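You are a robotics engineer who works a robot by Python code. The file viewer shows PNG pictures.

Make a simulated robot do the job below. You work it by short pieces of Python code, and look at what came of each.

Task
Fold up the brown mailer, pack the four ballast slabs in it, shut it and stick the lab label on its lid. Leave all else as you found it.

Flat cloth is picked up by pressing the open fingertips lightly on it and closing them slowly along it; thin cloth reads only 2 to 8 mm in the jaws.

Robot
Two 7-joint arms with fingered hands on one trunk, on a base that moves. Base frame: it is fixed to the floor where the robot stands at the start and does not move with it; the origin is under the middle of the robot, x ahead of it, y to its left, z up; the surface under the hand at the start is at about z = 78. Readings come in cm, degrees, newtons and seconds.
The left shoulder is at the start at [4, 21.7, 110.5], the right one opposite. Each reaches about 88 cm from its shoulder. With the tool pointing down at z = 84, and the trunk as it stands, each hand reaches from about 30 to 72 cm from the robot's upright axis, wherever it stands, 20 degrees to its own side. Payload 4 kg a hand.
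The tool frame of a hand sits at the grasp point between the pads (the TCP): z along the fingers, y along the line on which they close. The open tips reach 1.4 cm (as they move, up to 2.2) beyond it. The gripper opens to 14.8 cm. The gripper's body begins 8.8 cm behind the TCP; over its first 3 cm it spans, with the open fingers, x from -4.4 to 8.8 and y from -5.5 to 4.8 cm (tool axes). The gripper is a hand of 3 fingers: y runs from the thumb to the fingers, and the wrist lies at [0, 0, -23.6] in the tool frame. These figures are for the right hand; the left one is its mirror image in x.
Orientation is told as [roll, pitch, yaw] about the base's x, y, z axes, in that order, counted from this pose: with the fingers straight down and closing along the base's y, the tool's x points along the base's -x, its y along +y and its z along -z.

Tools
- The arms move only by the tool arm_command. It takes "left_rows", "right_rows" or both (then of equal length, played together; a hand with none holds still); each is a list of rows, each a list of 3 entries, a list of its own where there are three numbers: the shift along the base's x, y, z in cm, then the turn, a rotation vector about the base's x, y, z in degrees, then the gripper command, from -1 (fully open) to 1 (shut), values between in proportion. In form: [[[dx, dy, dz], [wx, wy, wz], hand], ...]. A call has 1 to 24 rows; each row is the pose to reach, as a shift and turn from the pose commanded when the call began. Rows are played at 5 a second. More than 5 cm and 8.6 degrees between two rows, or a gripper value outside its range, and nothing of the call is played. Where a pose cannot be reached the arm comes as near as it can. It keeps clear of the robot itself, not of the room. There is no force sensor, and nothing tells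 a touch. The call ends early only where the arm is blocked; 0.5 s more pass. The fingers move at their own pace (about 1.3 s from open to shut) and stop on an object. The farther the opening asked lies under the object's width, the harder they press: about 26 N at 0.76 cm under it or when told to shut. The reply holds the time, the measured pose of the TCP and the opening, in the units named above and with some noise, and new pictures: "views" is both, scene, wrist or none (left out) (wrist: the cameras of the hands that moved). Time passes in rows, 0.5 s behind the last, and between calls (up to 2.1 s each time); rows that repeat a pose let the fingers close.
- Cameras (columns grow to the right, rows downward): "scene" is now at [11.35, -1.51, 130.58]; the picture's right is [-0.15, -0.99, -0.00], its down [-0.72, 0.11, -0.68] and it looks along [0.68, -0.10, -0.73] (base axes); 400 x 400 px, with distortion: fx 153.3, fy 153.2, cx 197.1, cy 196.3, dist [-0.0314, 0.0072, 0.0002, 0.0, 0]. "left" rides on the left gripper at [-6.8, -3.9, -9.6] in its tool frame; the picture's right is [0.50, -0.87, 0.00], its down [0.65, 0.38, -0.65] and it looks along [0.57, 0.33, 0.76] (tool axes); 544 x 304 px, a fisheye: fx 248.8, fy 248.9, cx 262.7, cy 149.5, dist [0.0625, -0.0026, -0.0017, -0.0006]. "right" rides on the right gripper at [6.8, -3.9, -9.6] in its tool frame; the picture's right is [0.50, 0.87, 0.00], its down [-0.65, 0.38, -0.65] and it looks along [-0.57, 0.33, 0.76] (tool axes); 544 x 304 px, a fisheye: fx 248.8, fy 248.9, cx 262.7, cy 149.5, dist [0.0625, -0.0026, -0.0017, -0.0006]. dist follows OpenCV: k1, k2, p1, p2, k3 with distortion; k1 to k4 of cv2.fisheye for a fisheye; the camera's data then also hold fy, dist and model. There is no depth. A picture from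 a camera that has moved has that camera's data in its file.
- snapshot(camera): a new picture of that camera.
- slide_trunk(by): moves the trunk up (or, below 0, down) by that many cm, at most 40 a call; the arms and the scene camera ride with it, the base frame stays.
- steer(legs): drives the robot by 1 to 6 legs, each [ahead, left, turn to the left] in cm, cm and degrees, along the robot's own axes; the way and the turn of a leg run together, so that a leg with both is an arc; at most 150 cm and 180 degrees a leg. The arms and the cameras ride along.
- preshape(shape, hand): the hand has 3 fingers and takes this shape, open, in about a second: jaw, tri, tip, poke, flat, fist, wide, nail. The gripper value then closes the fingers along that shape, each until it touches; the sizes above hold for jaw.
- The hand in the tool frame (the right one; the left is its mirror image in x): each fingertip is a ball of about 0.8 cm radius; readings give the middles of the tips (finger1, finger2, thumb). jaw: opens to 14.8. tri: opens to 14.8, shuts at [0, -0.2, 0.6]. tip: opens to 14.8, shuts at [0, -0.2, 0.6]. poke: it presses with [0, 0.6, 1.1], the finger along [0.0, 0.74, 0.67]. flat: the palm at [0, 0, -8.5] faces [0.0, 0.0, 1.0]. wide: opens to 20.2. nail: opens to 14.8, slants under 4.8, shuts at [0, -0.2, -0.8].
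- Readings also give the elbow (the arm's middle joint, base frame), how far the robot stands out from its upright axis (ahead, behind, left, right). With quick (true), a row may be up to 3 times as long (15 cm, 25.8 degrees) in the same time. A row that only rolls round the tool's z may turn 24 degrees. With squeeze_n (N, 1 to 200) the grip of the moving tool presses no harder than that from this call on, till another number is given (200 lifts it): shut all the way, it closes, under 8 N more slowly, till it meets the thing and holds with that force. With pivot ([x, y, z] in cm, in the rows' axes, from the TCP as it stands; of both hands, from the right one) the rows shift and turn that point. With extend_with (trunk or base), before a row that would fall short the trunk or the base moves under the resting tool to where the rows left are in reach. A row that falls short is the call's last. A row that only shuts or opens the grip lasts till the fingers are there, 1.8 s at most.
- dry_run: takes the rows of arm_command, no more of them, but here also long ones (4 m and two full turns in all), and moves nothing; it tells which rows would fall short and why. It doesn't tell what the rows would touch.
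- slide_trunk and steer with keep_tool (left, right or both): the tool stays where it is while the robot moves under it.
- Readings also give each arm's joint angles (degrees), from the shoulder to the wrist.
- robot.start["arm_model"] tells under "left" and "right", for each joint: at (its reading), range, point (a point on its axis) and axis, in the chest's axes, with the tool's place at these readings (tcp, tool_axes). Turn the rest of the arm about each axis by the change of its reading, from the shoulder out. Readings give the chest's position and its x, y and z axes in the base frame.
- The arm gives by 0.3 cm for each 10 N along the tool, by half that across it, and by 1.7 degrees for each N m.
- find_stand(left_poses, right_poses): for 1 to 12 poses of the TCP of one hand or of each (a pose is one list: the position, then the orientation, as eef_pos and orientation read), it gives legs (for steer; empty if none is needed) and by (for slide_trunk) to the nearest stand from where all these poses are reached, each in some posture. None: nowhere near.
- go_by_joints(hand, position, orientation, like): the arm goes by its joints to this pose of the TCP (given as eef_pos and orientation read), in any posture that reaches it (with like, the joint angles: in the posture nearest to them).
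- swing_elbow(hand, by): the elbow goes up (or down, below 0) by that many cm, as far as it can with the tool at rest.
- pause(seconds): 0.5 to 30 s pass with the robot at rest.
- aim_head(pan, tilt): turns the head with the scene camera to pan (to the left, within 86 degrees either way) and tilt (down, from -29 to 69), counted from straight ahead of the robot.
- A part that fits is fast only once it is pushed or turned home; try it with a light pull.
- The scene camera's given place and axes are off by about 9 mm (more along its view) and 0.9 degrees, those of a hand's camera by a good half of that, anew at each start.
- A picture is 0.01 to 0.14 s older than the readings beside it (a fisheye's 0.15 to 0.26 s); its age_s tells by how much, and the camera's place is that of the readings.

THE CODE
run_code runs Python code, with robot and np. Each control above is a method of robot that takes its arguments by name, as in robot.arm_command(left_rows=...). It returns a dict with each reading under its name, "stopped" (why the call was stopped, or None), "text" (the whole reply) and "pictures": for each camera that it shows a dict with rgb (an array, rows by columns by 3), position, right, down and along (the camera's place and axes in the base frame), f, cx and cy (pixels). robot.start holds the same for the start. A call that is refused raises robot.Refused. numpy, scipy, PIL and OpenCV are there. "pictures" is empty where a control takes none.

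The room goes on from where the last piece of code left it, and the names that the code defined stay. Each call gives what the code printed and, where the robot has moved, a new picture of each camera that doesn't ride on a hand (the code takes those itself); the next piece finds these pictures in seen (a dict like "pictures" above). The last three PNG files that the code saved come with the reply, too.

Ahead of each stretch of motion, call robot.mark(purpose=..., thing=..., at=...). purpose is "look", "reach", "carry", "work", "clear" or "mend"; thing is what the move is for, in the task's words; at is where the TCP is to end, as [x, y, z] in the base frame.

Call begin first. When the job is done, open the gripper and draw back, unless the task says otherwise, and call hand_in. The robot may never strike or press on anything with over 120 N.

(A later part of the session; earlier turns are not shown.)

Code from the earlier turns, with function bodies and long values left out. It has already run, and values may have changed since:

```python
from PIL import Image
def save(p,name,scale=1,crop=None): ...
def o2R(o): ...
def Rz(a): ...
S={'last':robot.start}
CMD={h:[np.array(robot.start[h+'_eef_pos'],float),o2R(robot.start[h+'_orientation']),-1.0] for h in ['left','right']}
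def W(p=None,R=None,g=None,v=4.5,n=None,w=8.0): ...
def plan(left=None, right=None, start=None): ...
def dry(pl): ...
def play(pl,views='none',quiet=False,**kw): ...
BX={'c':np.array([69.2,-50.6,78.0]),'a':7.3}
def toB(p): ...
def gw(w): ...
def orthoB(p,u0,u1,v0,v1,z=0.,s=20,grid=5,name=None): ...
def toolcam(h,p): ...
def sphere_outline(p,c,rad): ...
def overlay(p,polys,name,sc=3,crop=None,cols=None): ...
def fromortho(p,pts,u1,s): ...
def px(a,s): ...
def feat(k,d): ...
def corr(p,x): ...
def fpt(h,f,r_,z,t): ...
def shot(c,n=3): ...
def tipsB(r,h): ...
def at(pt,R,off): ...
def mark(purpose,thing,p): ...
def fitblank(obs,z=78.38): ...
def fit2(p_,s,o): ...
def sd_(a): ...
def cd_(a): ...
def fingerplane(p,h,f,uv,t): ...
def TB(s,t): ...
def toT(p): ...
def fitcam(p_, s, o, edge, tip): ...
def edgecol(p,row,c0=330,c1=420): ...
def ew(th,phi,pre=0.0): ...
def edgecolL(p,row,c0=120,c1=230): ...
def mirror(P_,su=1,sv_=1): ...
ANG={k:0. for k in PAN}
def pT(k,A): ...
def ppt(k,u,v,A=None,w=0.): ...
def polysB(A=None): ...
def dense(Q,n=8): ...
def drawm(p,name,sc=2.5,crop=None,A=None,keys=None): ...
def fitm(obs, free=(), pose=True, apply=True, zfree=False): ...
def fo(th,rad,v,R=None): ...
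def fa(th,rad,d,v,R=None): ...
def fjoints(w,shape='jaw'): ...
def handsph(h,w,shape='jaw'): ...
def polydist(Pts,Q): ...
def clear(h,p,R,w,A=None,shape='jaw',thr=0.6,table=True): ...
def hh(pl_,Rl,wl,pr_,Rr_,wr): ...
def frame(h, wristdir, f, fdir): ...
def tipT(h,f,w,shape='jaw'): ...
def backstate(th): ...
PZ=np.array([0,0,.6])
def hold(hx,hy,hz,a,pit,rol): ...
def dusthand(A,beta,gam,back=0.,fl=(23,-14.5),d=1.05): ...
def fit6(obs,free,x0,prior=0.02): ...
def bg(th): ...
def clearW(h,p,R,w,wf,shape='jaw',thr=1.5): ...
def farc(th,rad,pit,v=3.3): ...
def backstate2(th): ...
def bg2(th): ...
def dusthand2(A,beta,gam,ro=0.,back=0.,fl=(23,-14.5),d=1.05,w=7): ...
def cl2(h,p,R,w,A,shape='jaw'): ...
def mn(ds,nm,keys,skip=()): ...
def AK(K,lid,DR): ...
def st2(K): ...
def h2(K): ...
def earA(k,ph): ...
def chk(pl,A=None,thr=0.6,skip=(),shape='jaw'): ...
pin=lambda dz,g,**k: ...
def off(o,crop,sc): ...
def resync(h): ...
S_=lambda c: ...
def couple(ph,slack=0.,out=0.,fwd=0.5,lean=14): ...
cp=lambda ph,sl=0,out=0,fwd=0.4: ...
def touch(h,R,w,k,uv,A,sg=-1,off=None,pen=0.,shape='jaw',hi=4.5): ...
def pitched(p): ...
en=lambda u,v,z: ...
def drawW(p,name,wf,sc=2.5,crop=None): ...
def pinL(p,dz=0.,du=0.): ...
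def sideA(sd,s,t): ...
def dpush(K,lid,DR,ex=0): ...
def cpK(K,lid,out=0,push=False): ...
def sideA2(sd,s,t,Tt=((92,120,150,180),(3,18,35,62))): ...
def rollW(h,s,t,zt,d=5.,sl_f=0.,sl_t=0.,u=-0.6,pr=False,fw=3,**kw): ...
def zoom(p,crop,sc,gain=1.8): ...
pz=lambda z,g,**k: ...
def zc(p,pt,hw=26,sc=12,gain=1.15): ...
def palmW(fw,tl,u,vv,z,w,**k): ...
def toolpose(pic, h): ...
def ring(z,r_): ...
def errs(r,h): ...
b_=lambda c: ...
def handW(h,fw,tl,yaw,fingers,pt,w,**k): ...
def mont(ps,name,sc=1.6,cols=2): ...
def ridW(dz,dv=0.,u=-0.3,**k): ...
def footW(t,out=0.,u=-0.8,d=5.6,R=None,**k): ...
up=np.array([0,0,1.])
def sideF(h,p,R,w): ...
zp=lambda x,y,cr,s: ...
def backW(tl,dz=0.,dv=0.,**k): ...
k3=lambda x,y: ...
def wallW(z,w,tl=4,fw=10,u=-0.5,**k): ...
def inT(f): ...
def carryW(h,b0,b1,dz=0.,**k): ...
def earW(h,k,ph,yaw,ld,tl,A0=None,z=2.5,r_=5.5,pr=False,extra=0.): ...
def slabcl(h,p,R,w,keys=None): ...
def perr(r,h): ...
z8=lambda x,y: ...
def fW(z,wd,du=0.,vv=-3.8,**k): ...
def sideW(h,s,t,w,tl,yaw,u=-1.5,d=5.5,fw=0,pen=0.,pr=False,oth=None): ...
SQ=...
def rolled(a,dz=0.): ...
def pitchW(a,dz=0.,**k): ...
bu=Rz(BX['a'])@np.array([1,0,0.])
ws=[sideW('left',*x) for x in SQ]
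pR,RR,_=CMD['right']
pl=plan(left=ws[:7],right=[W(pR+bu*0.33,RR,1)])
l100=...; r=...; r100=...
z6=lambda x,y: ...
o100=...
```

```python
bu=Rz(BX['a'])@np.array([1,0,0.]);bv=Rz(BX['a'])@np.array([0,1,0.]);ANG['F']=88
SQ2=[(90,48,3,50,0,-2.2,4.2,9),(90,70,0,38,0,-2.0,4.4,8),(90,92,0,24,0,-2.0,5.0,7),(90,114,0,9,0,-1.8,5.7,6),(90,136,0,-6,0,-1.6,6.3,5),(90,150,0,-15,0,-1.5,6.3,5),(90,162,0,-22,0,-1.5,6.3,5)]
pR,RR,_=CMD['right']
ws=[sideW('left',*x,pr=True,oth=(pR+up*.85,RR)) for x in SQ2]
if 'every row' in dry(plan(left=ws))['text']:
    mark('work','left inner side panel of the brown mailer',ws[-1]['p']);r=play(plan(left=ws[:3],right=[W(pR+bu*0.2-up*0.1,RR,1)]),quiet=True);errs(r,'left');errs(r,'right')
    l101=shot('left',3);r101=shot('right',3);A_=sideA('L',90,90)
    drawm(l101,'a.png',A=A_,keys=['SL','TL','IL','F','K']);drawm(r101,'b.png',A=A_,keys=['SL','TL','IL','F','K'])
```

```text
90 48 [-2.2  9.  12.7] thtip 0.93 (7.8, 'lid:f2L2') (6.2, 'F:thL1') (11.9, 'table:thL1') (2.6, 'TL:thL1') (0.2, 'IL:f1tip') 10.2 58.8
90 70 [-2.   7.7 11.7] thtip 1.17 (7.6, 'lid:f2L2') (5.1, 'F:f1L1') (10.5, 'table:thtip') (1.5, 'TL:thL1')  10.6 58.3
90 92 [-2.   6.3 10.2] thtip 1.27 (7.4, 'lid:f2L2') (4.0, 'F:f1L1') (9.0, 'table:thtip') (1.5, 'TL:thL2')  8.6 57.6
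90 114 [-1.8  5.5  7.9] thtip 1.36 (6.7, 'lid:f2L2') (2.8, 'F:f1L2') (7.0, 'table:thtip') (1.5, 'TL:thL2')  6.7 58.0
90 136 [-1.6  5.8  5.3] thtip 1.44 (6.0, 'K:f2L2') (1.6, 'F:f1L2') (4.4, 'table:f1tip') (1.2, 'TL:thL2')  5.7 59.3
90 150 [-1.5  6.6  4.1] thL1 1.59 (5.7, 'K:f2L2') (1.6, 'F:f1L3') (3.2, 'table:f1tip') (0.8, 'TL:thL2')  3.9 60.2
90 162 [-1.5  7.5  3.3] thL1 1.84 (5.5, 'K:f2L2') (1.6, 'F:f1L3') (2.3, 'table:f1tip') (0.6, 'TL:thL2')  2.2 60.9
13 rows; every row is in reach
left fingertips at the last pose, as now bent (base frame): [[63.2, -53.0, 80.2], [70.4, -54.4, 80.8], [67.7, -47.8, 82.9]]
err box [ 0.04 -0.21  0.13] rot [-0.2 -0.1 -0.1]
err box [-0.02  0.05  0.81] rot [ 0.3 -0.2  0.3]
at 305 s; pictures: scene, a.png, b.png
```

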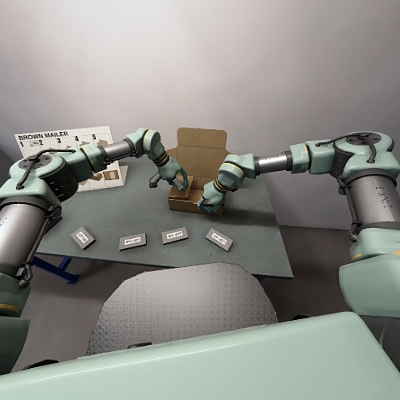

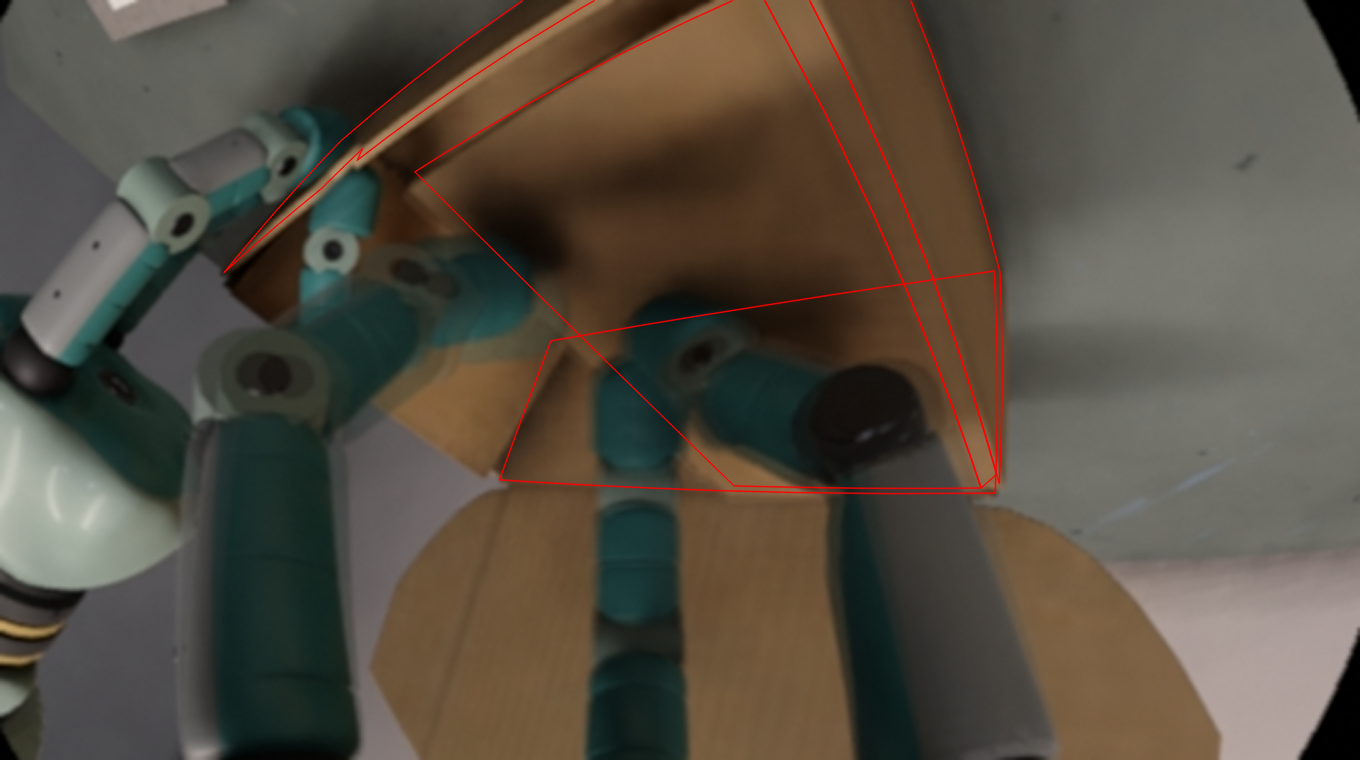

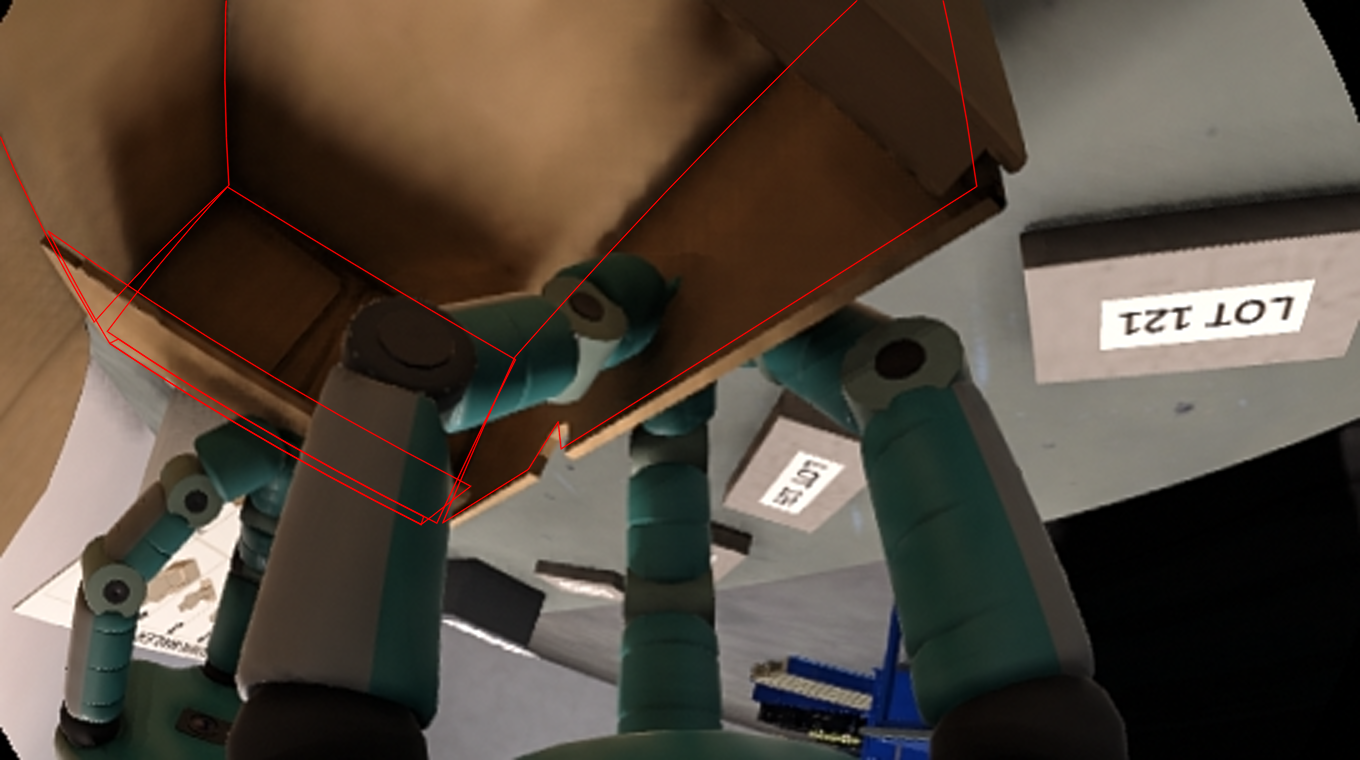

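```python
l102=shot('left',2);save(l102,'a.png',2.5);d=robot.dry_run(left_rows=[[[0,0,0],[0,0,0],1]]);print(d['text']);print(r['left_fingertips'],r['left_grip_width'])
```

```text
every row is in reach
left fingertips at the last pose, as now bent (base frame): [[65.4, -52.8, 88.9], [66.5, -53.7, 88.5], [66.4, -52.6, 88.4]]
[[-2.91, 1.75, 0.66], [0.85, 0.49, 0.62], [0.0, -0.66, 0.5]] 1.43
at 305 s; pictures: scene, a.png
```

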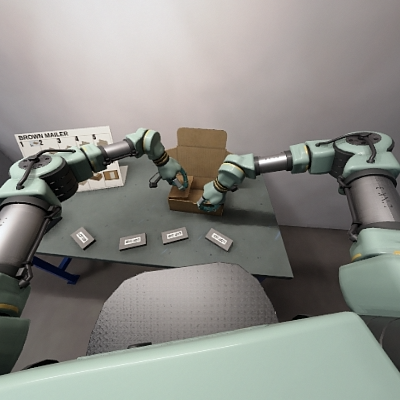

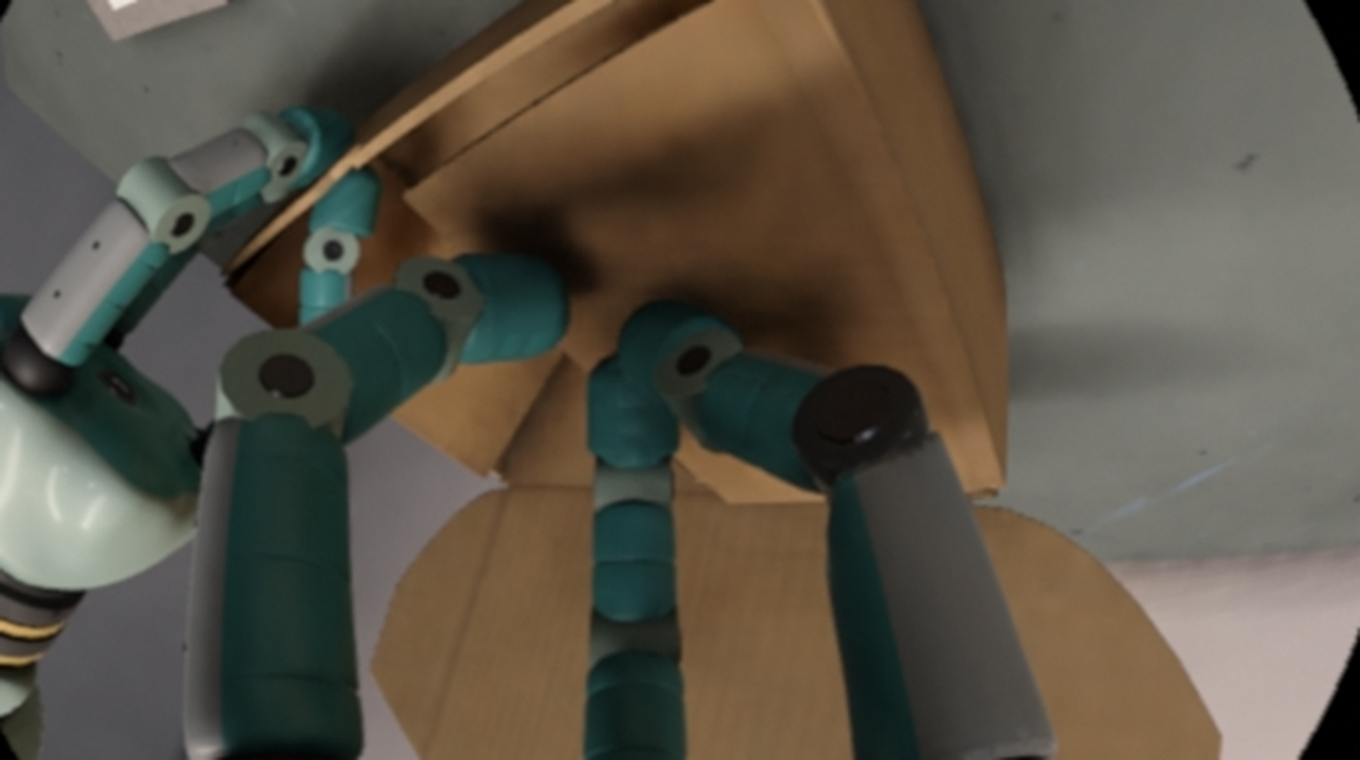

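```python
ps=shot('scene');pl_=shot('left');pr_=shot('right')
save(ps,'s.png',2.5);save(pl_,'l.png',2);save(pr_,'r.png',2)
```

```text
at 305 s; pictures: s.png, l.png, r.png
```

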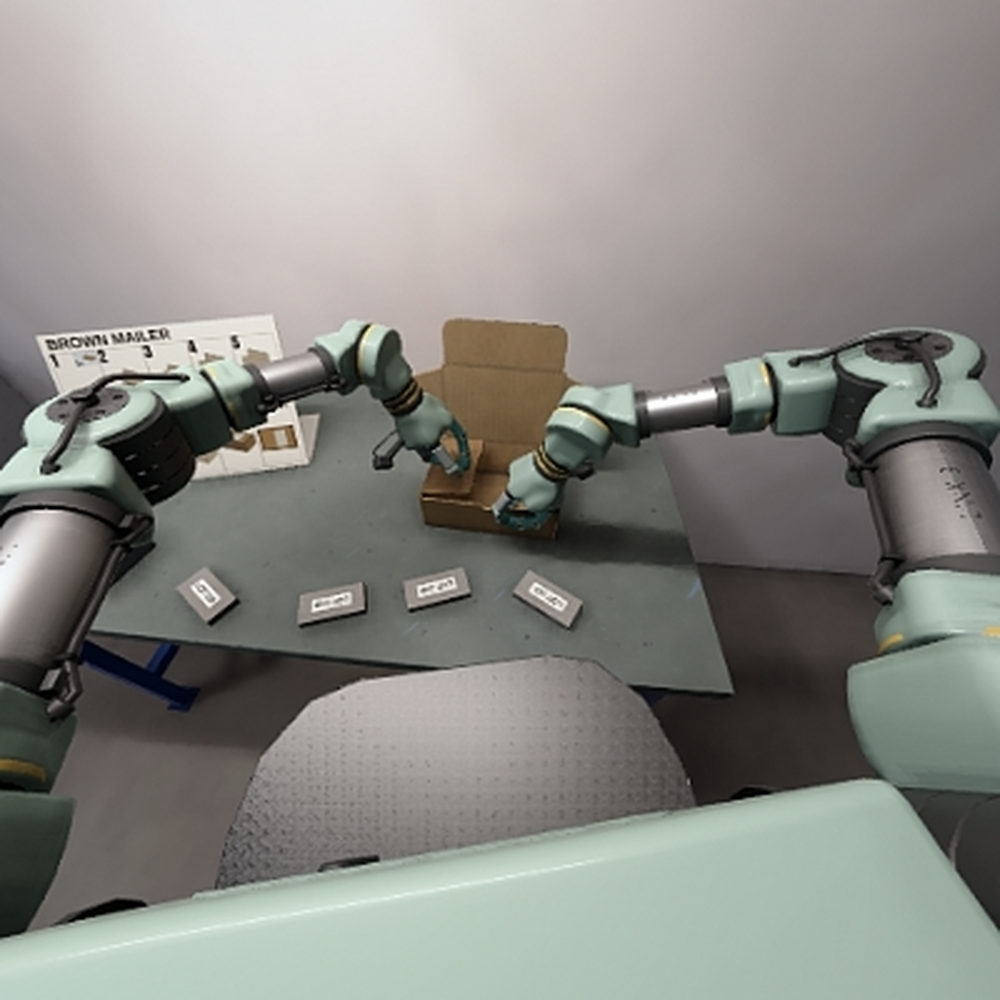

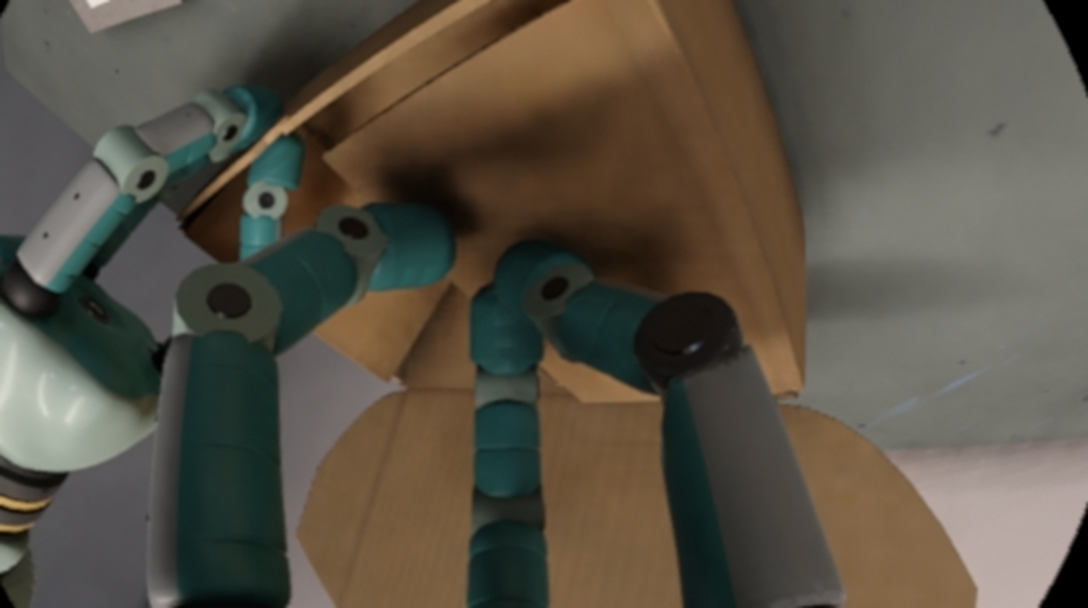

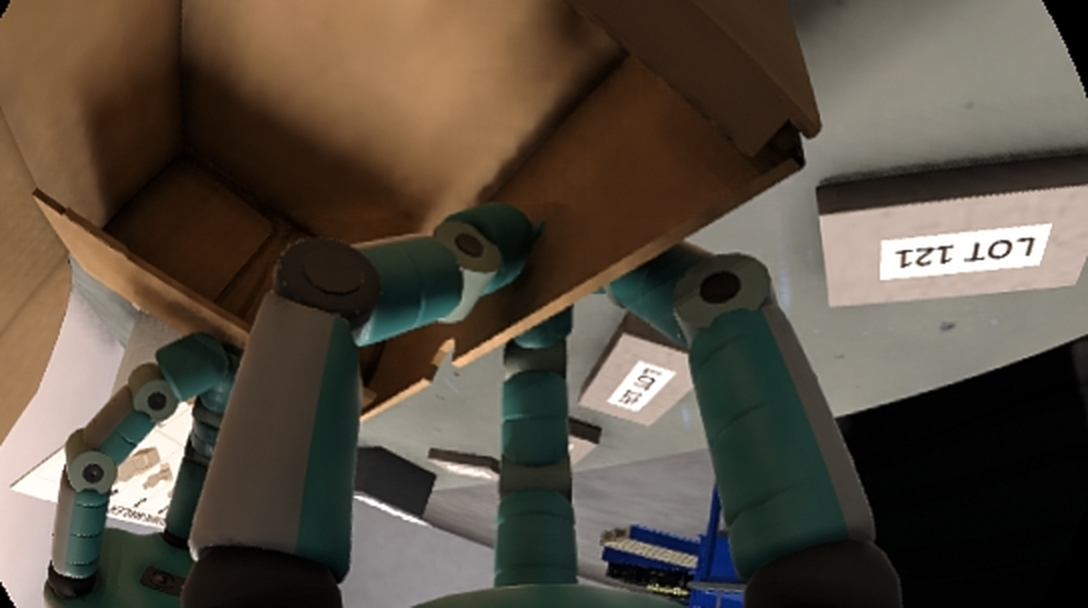

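```python
mark('work','left inner side panel of the mailer',ws[4]['p'])
r=play(plan(left=ws[3:5]+[W(n=1)]),views='wrist')
errs(r,'left');errs(r,'right');print(tipsB(r,'left') if True else '')
pl_=shot('left');pr_=shot('right')
mont([pl_,pr_],'m.png',2,1)
```

```text
t 306.5 stopped None
  left [ 66.62 -53.64  84.  ] [-5.8, 5.2, 169.6] w 0.0 err [ 0.   -0.32  0.06] 0.4 ('J', [95.1, -3.6, -114.8, 58.1, -104.8, 85.4, 109.6], 'elb', [45.25, -36.02, 115.32])
  right [ 58.34 -61.72  84.21] [-7.0, -21.4, 85.1] w 0.51 err [0.02 0.03 0.81] 0.5 ('J', [97.3, 36.8, -114.2, 108.9, -110.9, 55.2, 71.1], 'elb', [45.39, -94.5, 116.23])
err box [ 0.06 -0.32  0.06] rot [-0.2 -0.2  0.3]
err box [0.01 0.04 0.81] rot [ 0.4 -0.2  0.3]
[[-2.09  5.07  5.29]
 [-1.17  5.04  5.32]
 [-1.56  5.78  5.5 ]]
at 306 s; pictures: scene, m.png
```

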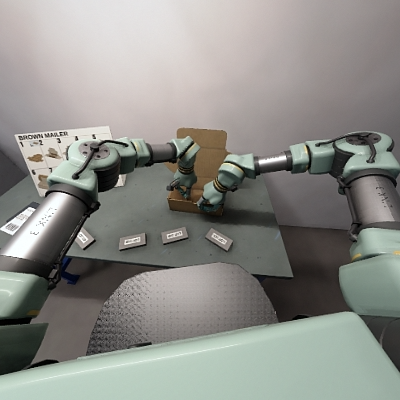

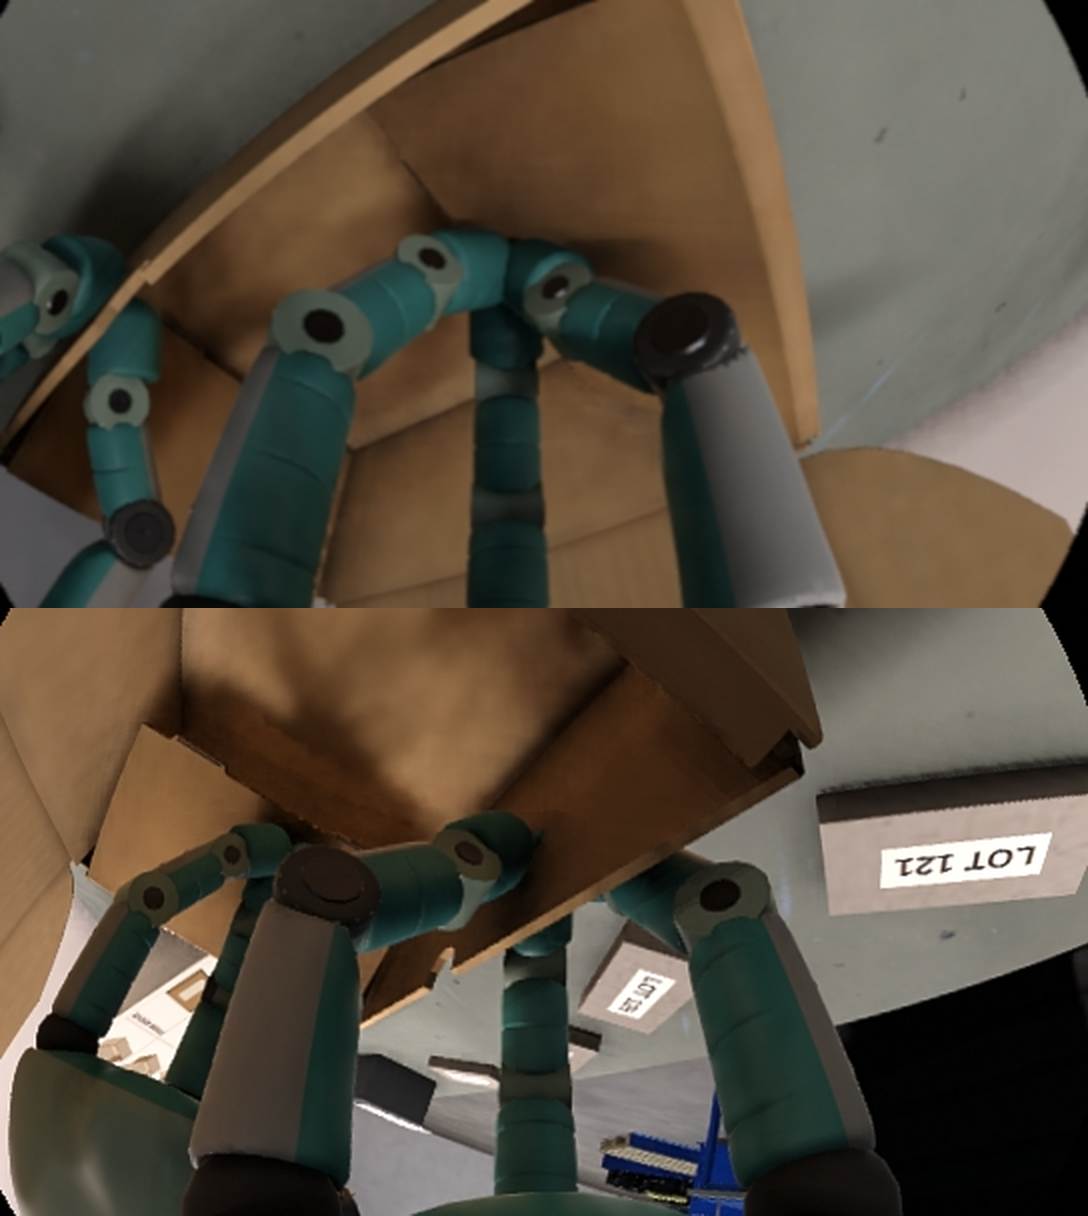

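```python
A=sideA('L',90,136)
drawm(pl_,'l.png',2,A=A,keys=['SL','TL','IL','F','K','FEL','KEL','base'])
drawm(pr_,'r.png',2,A=A,keys=['SL','TL','IL','F','K','FEL','KEL','base'])
print(S.get('t1'),A)
```

```text
None {'base': 0.0, 'F': 88, 'K': np.float64(85.0204472358495), 'lid': np.float64(-2.6967541614928607), 'tuck': np.float64(0.031129462789318472), 'FEL': 90, 'KEL': 90, 'DL': np.float64(-0.2155104117522908), 'SL': 90, 'TL': 68.0, 'IL': 68.0, 'FER': 90, 'KER': 90, 'DR': 0, 'SR': 90, 'TR': 75, 'IR': 92}
at 306 s; pictures: l.png, r.png
```

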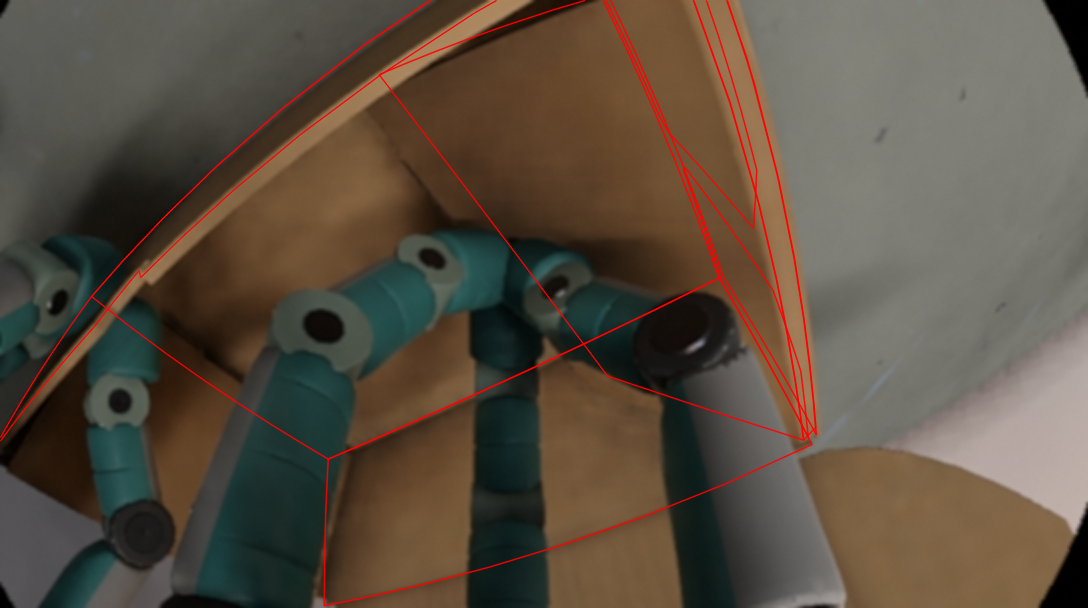

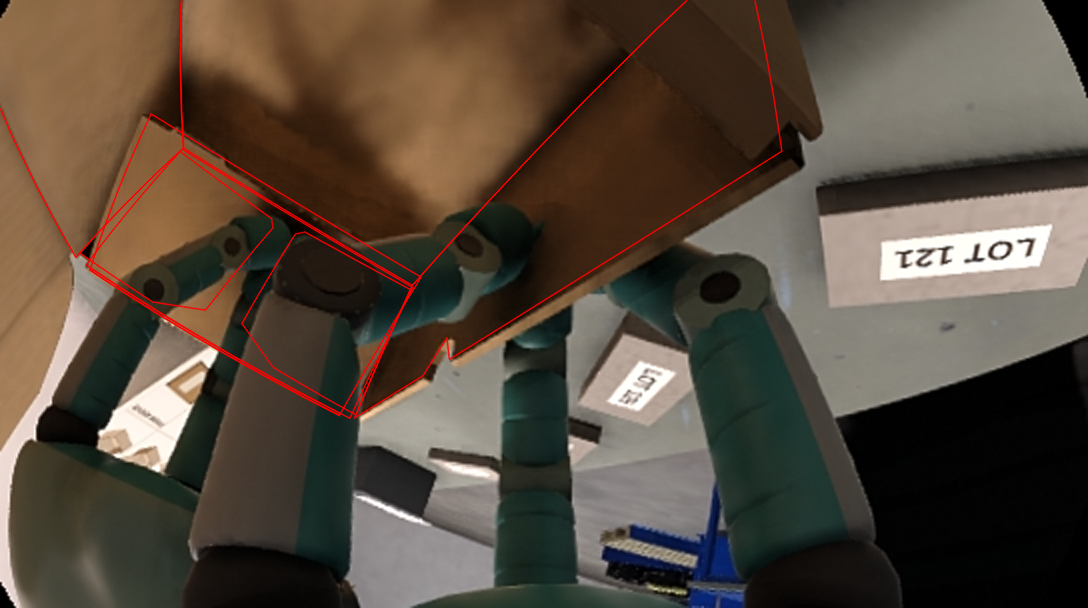

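```python
mark('work','left inner side panel of the mailer',ws[6]['p'])
r=play(plan(left=ws[5:7]+[W(n=1)]))
errs(r,'left');errs(r,'right');print(tipsB(r,'left'))
pl_=shot('left');pr_=shot('right')
A=sideA('L',90,162)
drawm(pl_,'l.png',2,A=A,keys=['SL','TL','IL','F','K','base'])
drawm(pr_,'r.png',2,A=A,keys=['SL','TL','IL','F','K','base'])
```

```text
t 307.7 stopped None
  left [ 67.03 -52.24  81.97] [-21.6, 5.0, 169.5] w 0.0 err [ 0.03 -0.4   0.1 ] 0.4 ('J', [93.8, -13.1, -125.0, 49.7, -109.9, 92.3, 109.4], 'elb', [44.66, -41.94, 114.22])
  right [ 58.34 -61.72  84.21] [-7.0, -21.4, 85.2] w 0.51 err [0.02 0.03 0.81] 0.6 ('J', [97.3, 36.8, -114.2, 108.9, -110.9, 55.2, 71.1], 'elb', [45.39, -94.5, 116.23])
err box [ 0.1  -0.39  0.1 ] rot [-0.4 -0.   0.1]
err box [0.01 0.04 0.81] rot [ 0.4 -0.2  0.4]
[[-1.94  6.72  3.19]
 [-0.98  6.58  3.14]
 [-1.43  7.36  3.59]]
at 308 s; pictures: scene, l.png, r.png
```

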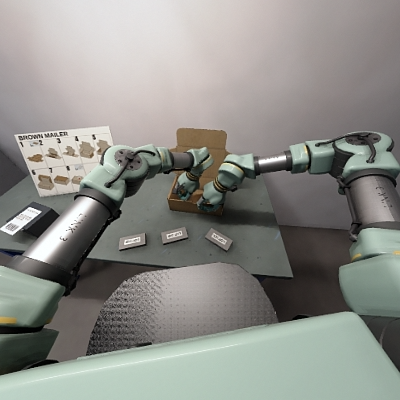

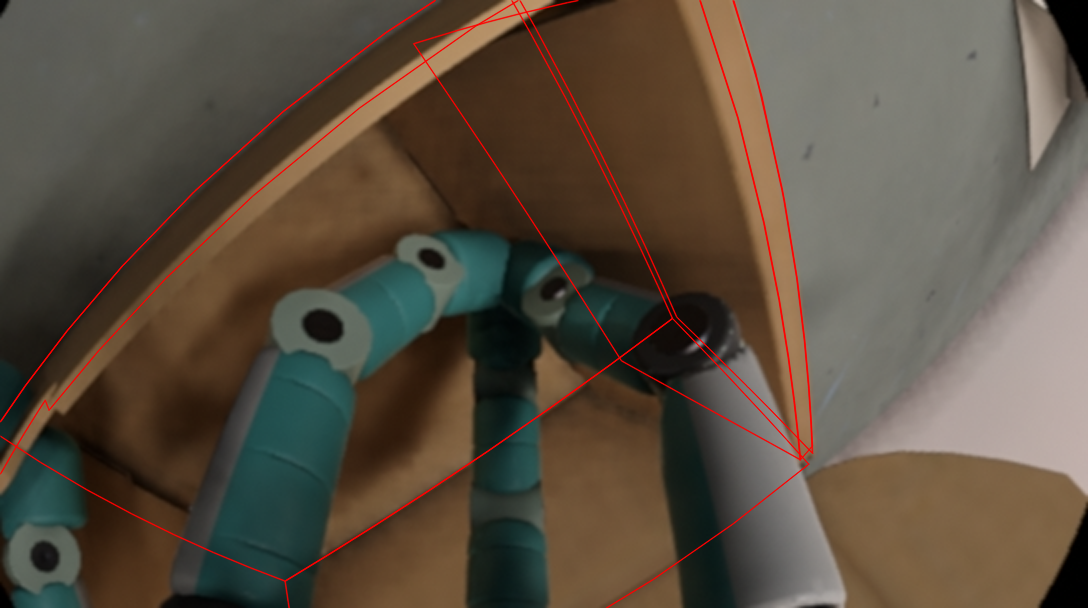

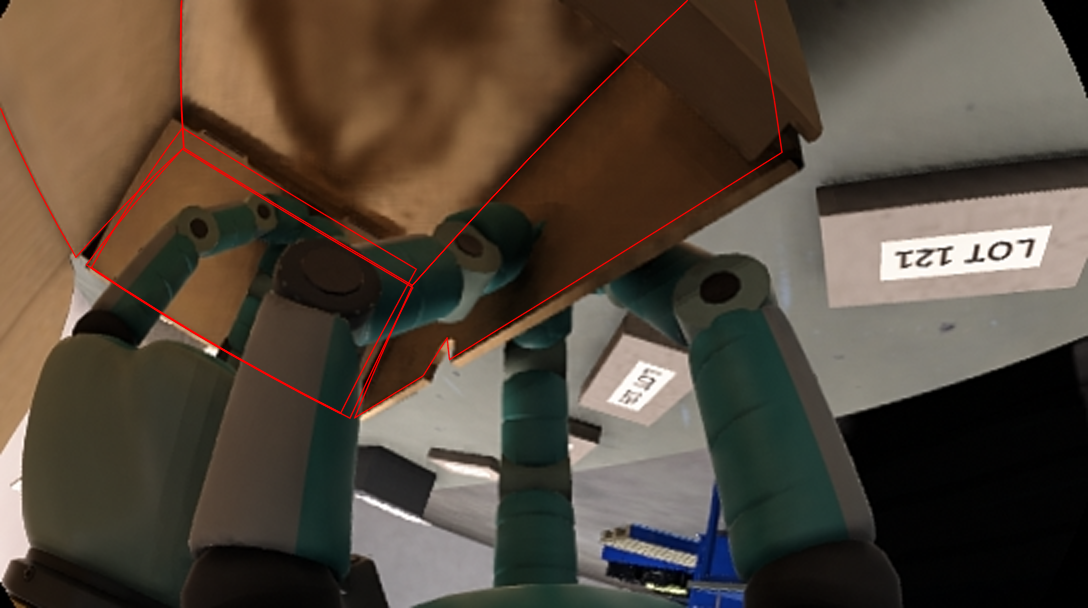

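```python
for w in [0,2,4,6,8,10,12,14.8]:
    print(w,np.round(np.array(fjoints(w)),2).tolist())
print([(n,np.round(c,1).tolist(),r_) for n,c,r_ in handsph('left',8) if n.startswith('th')])
ds,nn=cl2('left',np.array(r['left_eef_pos']),o2R(r['left_orientation']),0,sideA('L',90,153))
o=np.argsort(ds['IL'])[:6];print([(nn[i],round(ds['IL'][i],2)) for i in o])
```

```text
0 [[0.8, 0.6], [2.53, -1.03], [4.1, -3.73], [3.6, -9.2]]
2 [[1.8, 0.6], [3.39, -1.15], [4.77, -3.94], [3.6, -9.2]]
4 [[2.8, 0.6], [4.26, -1.27], [5.44, -4.14], [3.6, -9.2]]
6 [[3.8, 0.6], [5.12, -1.39], [6.11, -4.35], [3.6, -9.2]]
8 [[4.8, 0.6], [5.9, -1.5], [6.62, -4.53], [3.6, -9.2]]
10 [[5.8, 0.6], [6.6, -1.6], [6.95, -4.7], [3.6, -9.2]]
12 [[6.8, 0.6], [7.1, -1.65], [6.89, -4.69], [3.6, -9.2]]
14.8 [[8.2, 0.6], [7.8, -1.73], [6.8, -4.68], [3.6, -9.2]]
[('thtip', [-0.0, -4.8, 0.6], 0.8), ('thL1', [-0.0, -5.4, -0.5], 0.82), ('thL1', [-0.0, -5.9, -1.5], 0.82), ('thL2', [-0.0, -6.1, -2.5], 0.85), ('thL2', [-0.0, -6.4, -3.5], 0.85), ('thL2', [-0.0, -6.6, -4.5], 0.85), ('thL3', [-0.0, -5.9, -5.7], 0.95), ('thL3', [-0.0, -5.1, -6.9], 0.95), ('thL3', [-0.0, -4.4, -8.0], 0.95), ('thL3', [-0.0, -3.6, -9.2], 0.95)]
[('thtip', np.float64(-0.22)), ('thL1', np.float64(-0.2)), ('thL1', np.float64(-0.17)), ('thL2', np.float64(0.13)), ('thL2', np.float64(0.46)), ('f1tip', np.float64(0.55))]
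at 308 s; pictures: none, as the robot has not moved
```

```python
print(np.round(toB(CMD['left'][0]+CMD['left'][1]@PZ),2),PZ)
SQ3=[(90,163,0,-22,20,-1.4,6.5,5),(90,165,0,-24,40,-1.2,6.7,5),(90,168,0,-26,60,-1.0,6.8,5),(90,174,0,-28,60,-0.7,6.8,5),(90,180,0,-30,60,-0.4,6.8,5),(90,184,0,-30,60,-0.2,6.8,5)]
w3=[sideW('left',s,t,w,tl,yaw,u=u,d=d,fw=fw,pr=True) for s,t,w,tl,yaw,u,d,fw in SQ3]
d=dry(plan(left=w3))
for x in w3:
    ds,nn=cl2('left',x['p'],x['R'],0,ANG);print(mn(ds,nn,['base']),np.round([toB(x['p']+x['R']@tipT('left',f,0)) for f in ('f1','f2','th')],1).tolist())
```

```text
[-1.5   7.46  3.32] [0.  0.  0.6]
90 163 [-1.4  7.6  3. ] thL1 1.75 (6.2, 'K:f2L2') (1.2, 'F:f1L3') (2.0, 'table:f2tip') (0.7, 'TL:thL2')  2.3 61.0
90 165 [-1.2  8.1  2.6] thL1 1.4 (6.4, 'K:thL2') (1.3, 'F:f1L3') (1.5, 'table:f2tip') (1.1, 'TL:thL2')  2.1 61.3
90 168 [-1.   8.5  2.3] f1tip 1.25 (5.2, 'K:thL2') (2.0, 'F:f1L3') (1.2, 'table:f2tip') (1.7, 'KEL:thL1')  2.0 61.7
90 174 [-0.7  9.2  2.1] f1tip 1.26 (4.9, 'K:thL2') (2.3, 'F:f1L3') (0.9, 'table:f2tip') (1.1, 'KEL:thL1')  1.9 62.2
90 180 [-0.4  9.9  1.9] thtip 1.27 (4.6, 'K:thL2') (2.6, 'F:f1L3') (0.7, 'table:f2tip') (0.4, 'FEL:f1tip')  1.7 62.6
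90 184 [-0.2 10.2  1.8] thL1 1.38 (4.4, 'K:thL2') (2.7, 'F:f1L3') (0.6, 'table:f2tip') (0.1, 'KEL:thL1')  2.0 62.7
12 rows; every row is in reach
left fingertips at the last pose, as now bent (base frame): [[68.3, -48.9, 79.8], [68.5, -49.7, 79.3], [69.1, -49.2, 79.9]]
(1.6, 'base:f2tip') [[-2.2, 7.5, 2.9], [-0.9, 7.0, 2.8], [-1.2, 8.3, 3.3]]
(1.1, 'base:f2tip') [[-2.0, 8.2, 2.6], [-0.9, 7.4, 2.3], [-0.7, 8.6, 2.9]]
(0.8, 'base:f2tip') [[-1.7, 8.9, 2.4], [-1.0, 7.8, 2.0], [-0.3, 8.9, 2.6]]
(0.5, 'base:f2tip') [[-1.4, 9.5, 2.2], [-0.7, 8.5, 1.7], [-0.0, 9.5, 2.3]]
(0.3, 'base:f2tip') [[-1.1, 10.2, 2.0], [-0.4, 9.2, 1.5], [0.3, 10.2, 2.1]]
(0.2, 'base:f2tip') [[-0.9, 10.6, 1.9], [-0.2, 9.6, 1.4], [0.5, 10.6, 2.0]]
at 308 s; pictures: scene
```

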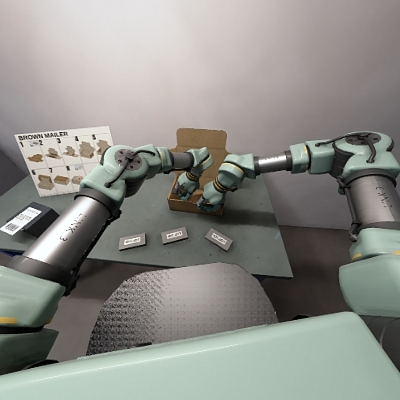

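```python
SQ3=[(90,163,0,-22,20,-1.4,6.4,5),(90,165,0,-24,40,-1.2,6.5,5),(90,168,0,-26,60,-1.0,6.55,5),(90,174,0,-28,60,-0.7,6.55,5),(90,180,0,-30,60,-0.4,6.5,5),(90,184,0,-30,60,-0.2,6.5,5)]
w3=[sideW('left',s,t,w,tl,yaw,u=u,d=d,fw=fw) for s,t,w,tl,yaw,u,d,fw in SQ3]
mark('work','left inner side panel of the mailer',w3[2]['p'])
r=play(plan(left=w3[:3]+[W(n=1)]))
errs(r,'left');errs(r,'right');print(tipsB(r,'left'))
pl_=shot('left');pr_=shot('right')
A=sideA('L',90,164)
drawm(pl_,'l.png',2,A=A,keys=['SL','TL','IL','F','K','base'])
drawm(pr_,'r.png',2,A=A,keys=['SL','TL','IL','F','K','base'])
```

```text
t 310.2 stopped None
  left [ 67.65 -51.19  81.02] [-17.9, -19.7, 113.6] w 0.0 err [-0.04 -0.3  -0.08] 0.3 ('J', [91.5, -15.4, -125.4, 44.3, -114.5, 96.7, 45.5], 'elb', [44.02, -43.38, 112.22])
  right [ 58.34 -61.65  84.31] [-7.2, -21.5, 85.1] w 0.51 err [0.02 0.1  0.91] 0.7 ('J', [98.5, 36.6, -115.1, 109.1, -110.0, 54.7, 71.2], 'elb', [45.44, -94.49, 116.2])
err box [ 0.01 -0.3  -0.08] rot [-0.   0.3  0.1]
err box [0.   0.1  0.91] rot [ 0.5 -0.4  0.2]
[[-1.74  8.51  2.56]
 [-1.26  7.75  2.09]
 [-0.72  8.39  2.64]]
at 310 s; pictures: scene, l.png, r.png
```

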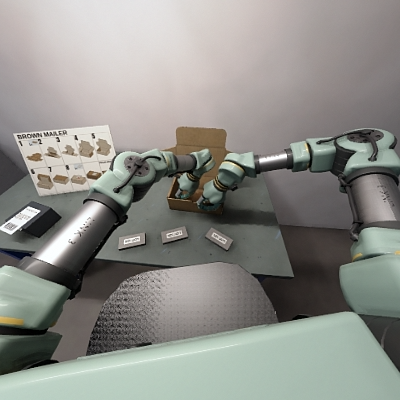

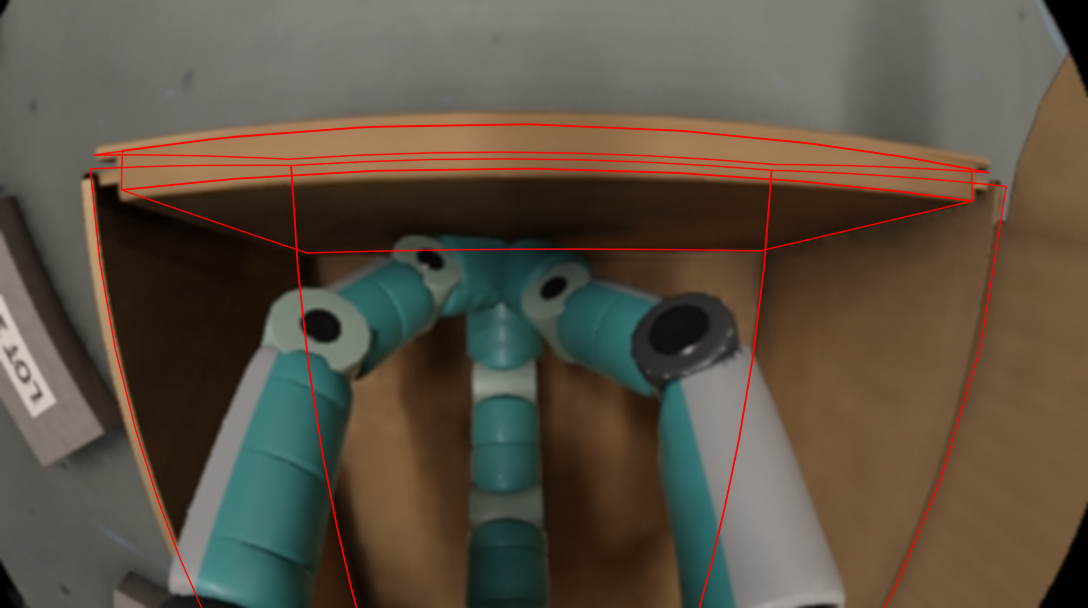

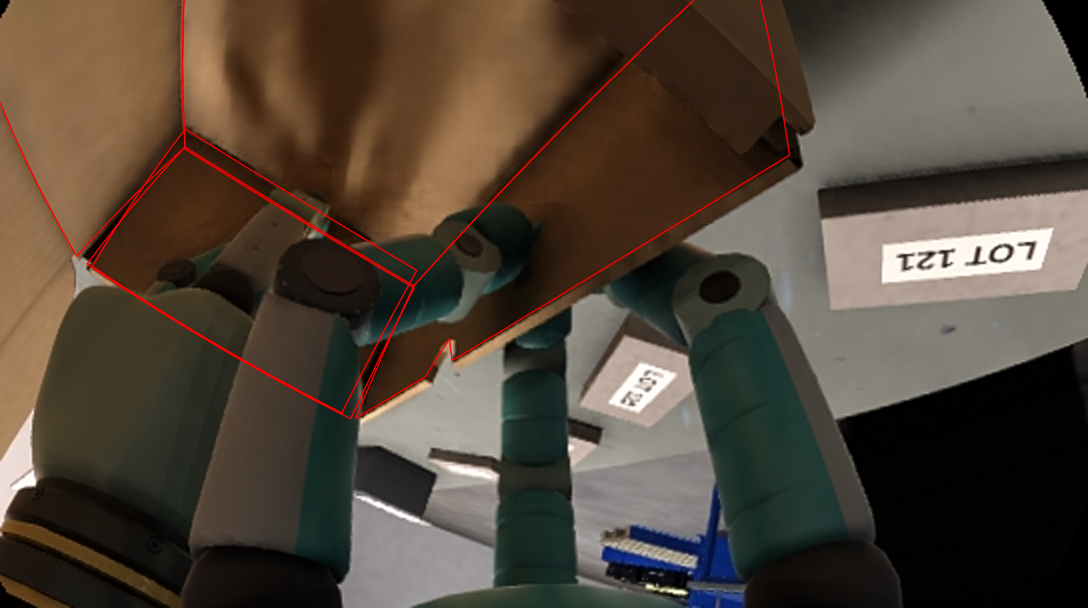

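```python
mark('work','left inner side panel of the mailer',w3[4]['p'])
pics=[]
for x in w3[3:5]:
    r=play(plan(left=[x]),quiet=True)
    errs(r,'left');errs(r,'right');print(tipsB(r,'left'))
    pics.append(shot('left'))
    if perr(r,'left')>0.75: break
pl_=pics[-1];pr_=shot('right')
A=sideA('L',90,176)
drawm(pl_,'l.png',2,A=A,keys=['SL','TL','IL','F','K','base'])
drawm(pr_,'r.png',2,A=A,keys=['SL','TL','IL','F','K','base'])
Image.fromarray(np.vstack([zoom(p,(120,50,420,170),4,2.2) for p in pics])).save('z.png')
```

```text
err box [-0.05 -0.8   0.33] rot [-0.5  0.6  0.2]
err box [0.02 0.11 0.9 ] rot [ 0.6 -0.5  0.2]
[[-1.51  8.64  2.72]
 [-1.02  7.9   2.22]
 [-0.48  8.53  2.78]]
at 311 s; pictures: scene, l.png, r.png, z.png
```

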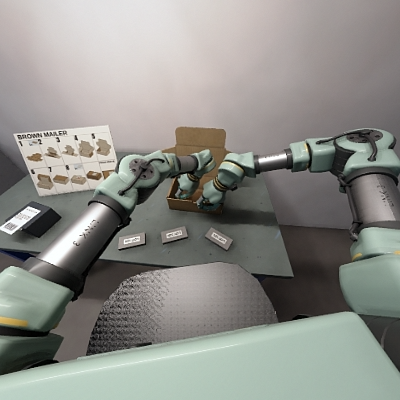

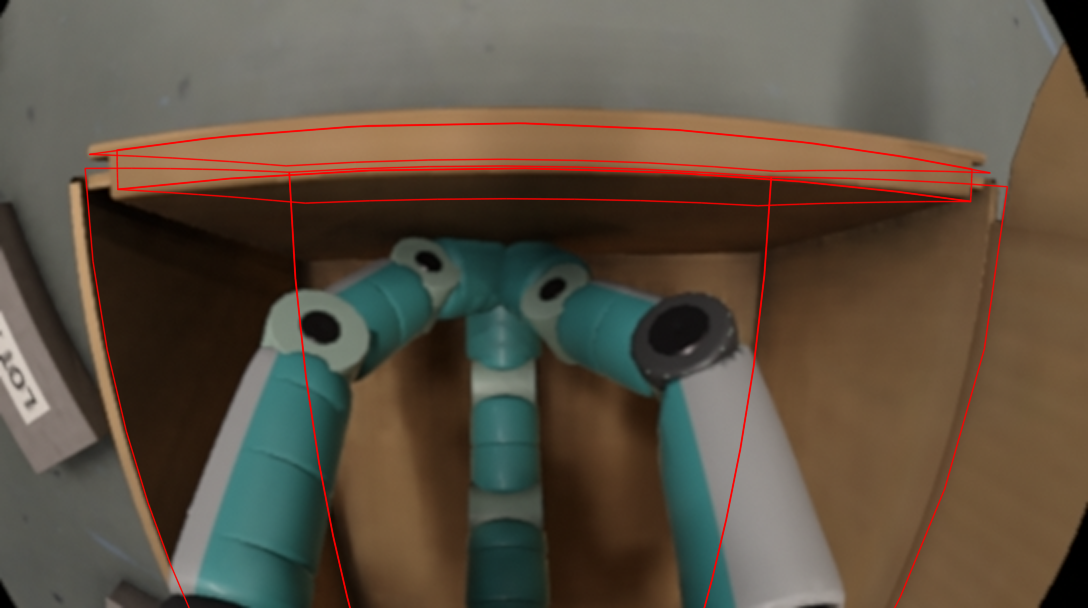

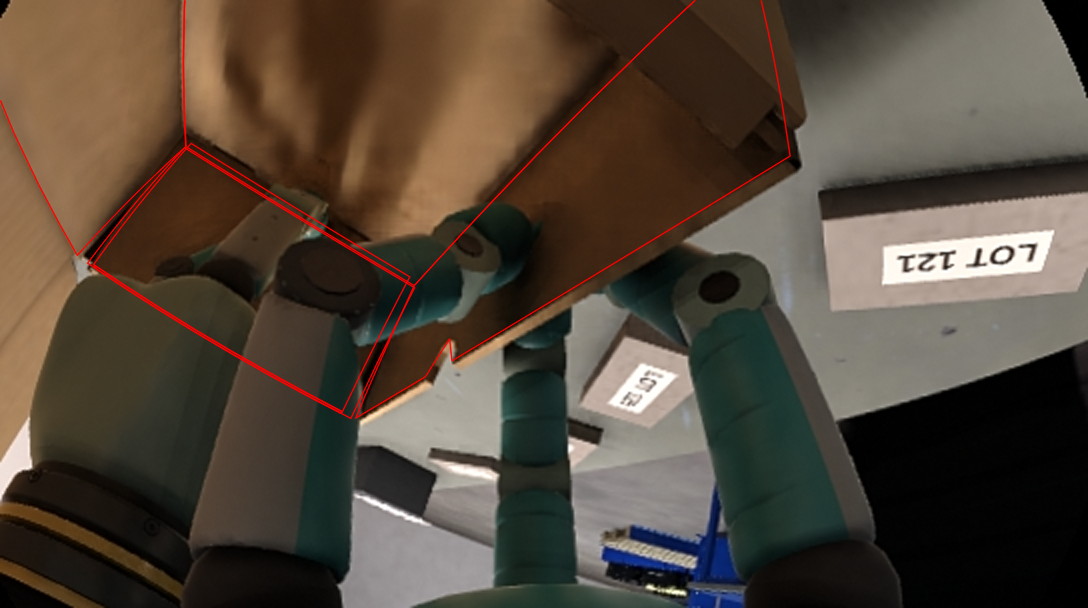

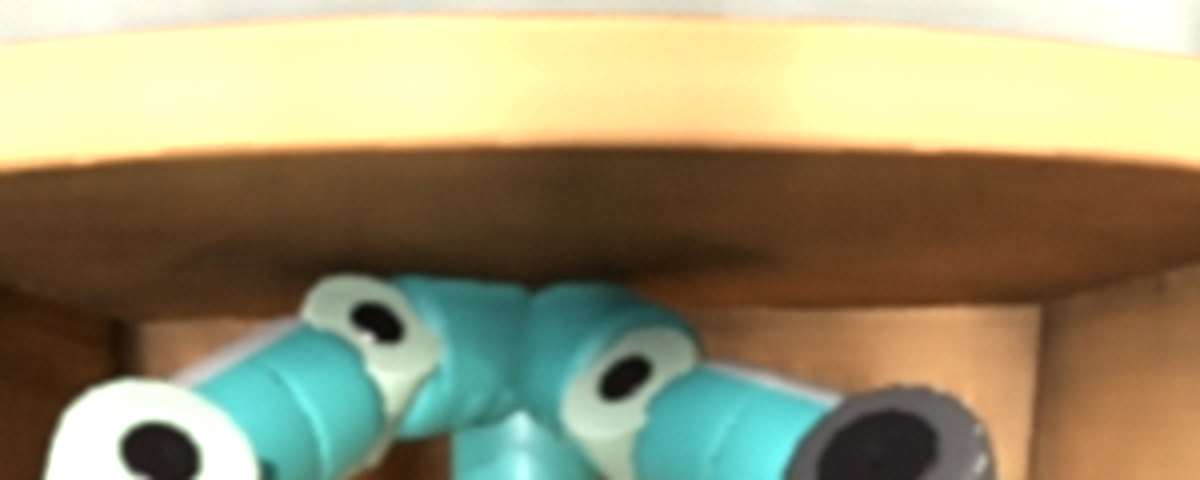

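```python
mark('work','left inner side panel of the mailer',CMD['left'][0]+0.55*up)
r=play(plan(left=[W(CMD['left'][0]+0.55*up+0.1*bu),W(n=1)],right=[W(CMD['right'][0]+0.25*bu-0.15*up),W(n=1)]),quiet=True)
errs(r,'left');errs(r,'right');print(tipsB(r,'left'))
pl_=shot('left');pr_=shot('right')
A=sideA('L',90,168)
drawm(pl_,'l.png',2,A=A,keys=['SL','TL','IL','F','K','base'])
drawm(pr_,'r.png',2,A=A,keys=['SL','TL','IL','F','K','base'])
```

```text
err box [ 0.03 -0.6   0.05] rot [-0.3  0.3  0.1]
err box [0.   0.13 1.  ] rot [ 0.8 -0.5  0.4]
[[-1.33  8.85  2.99]
 [-0.84  8.11  2.49]
 [-0.31  8.74  3.06]]
at 312 s; pictures: scene, l.png, r.png
```

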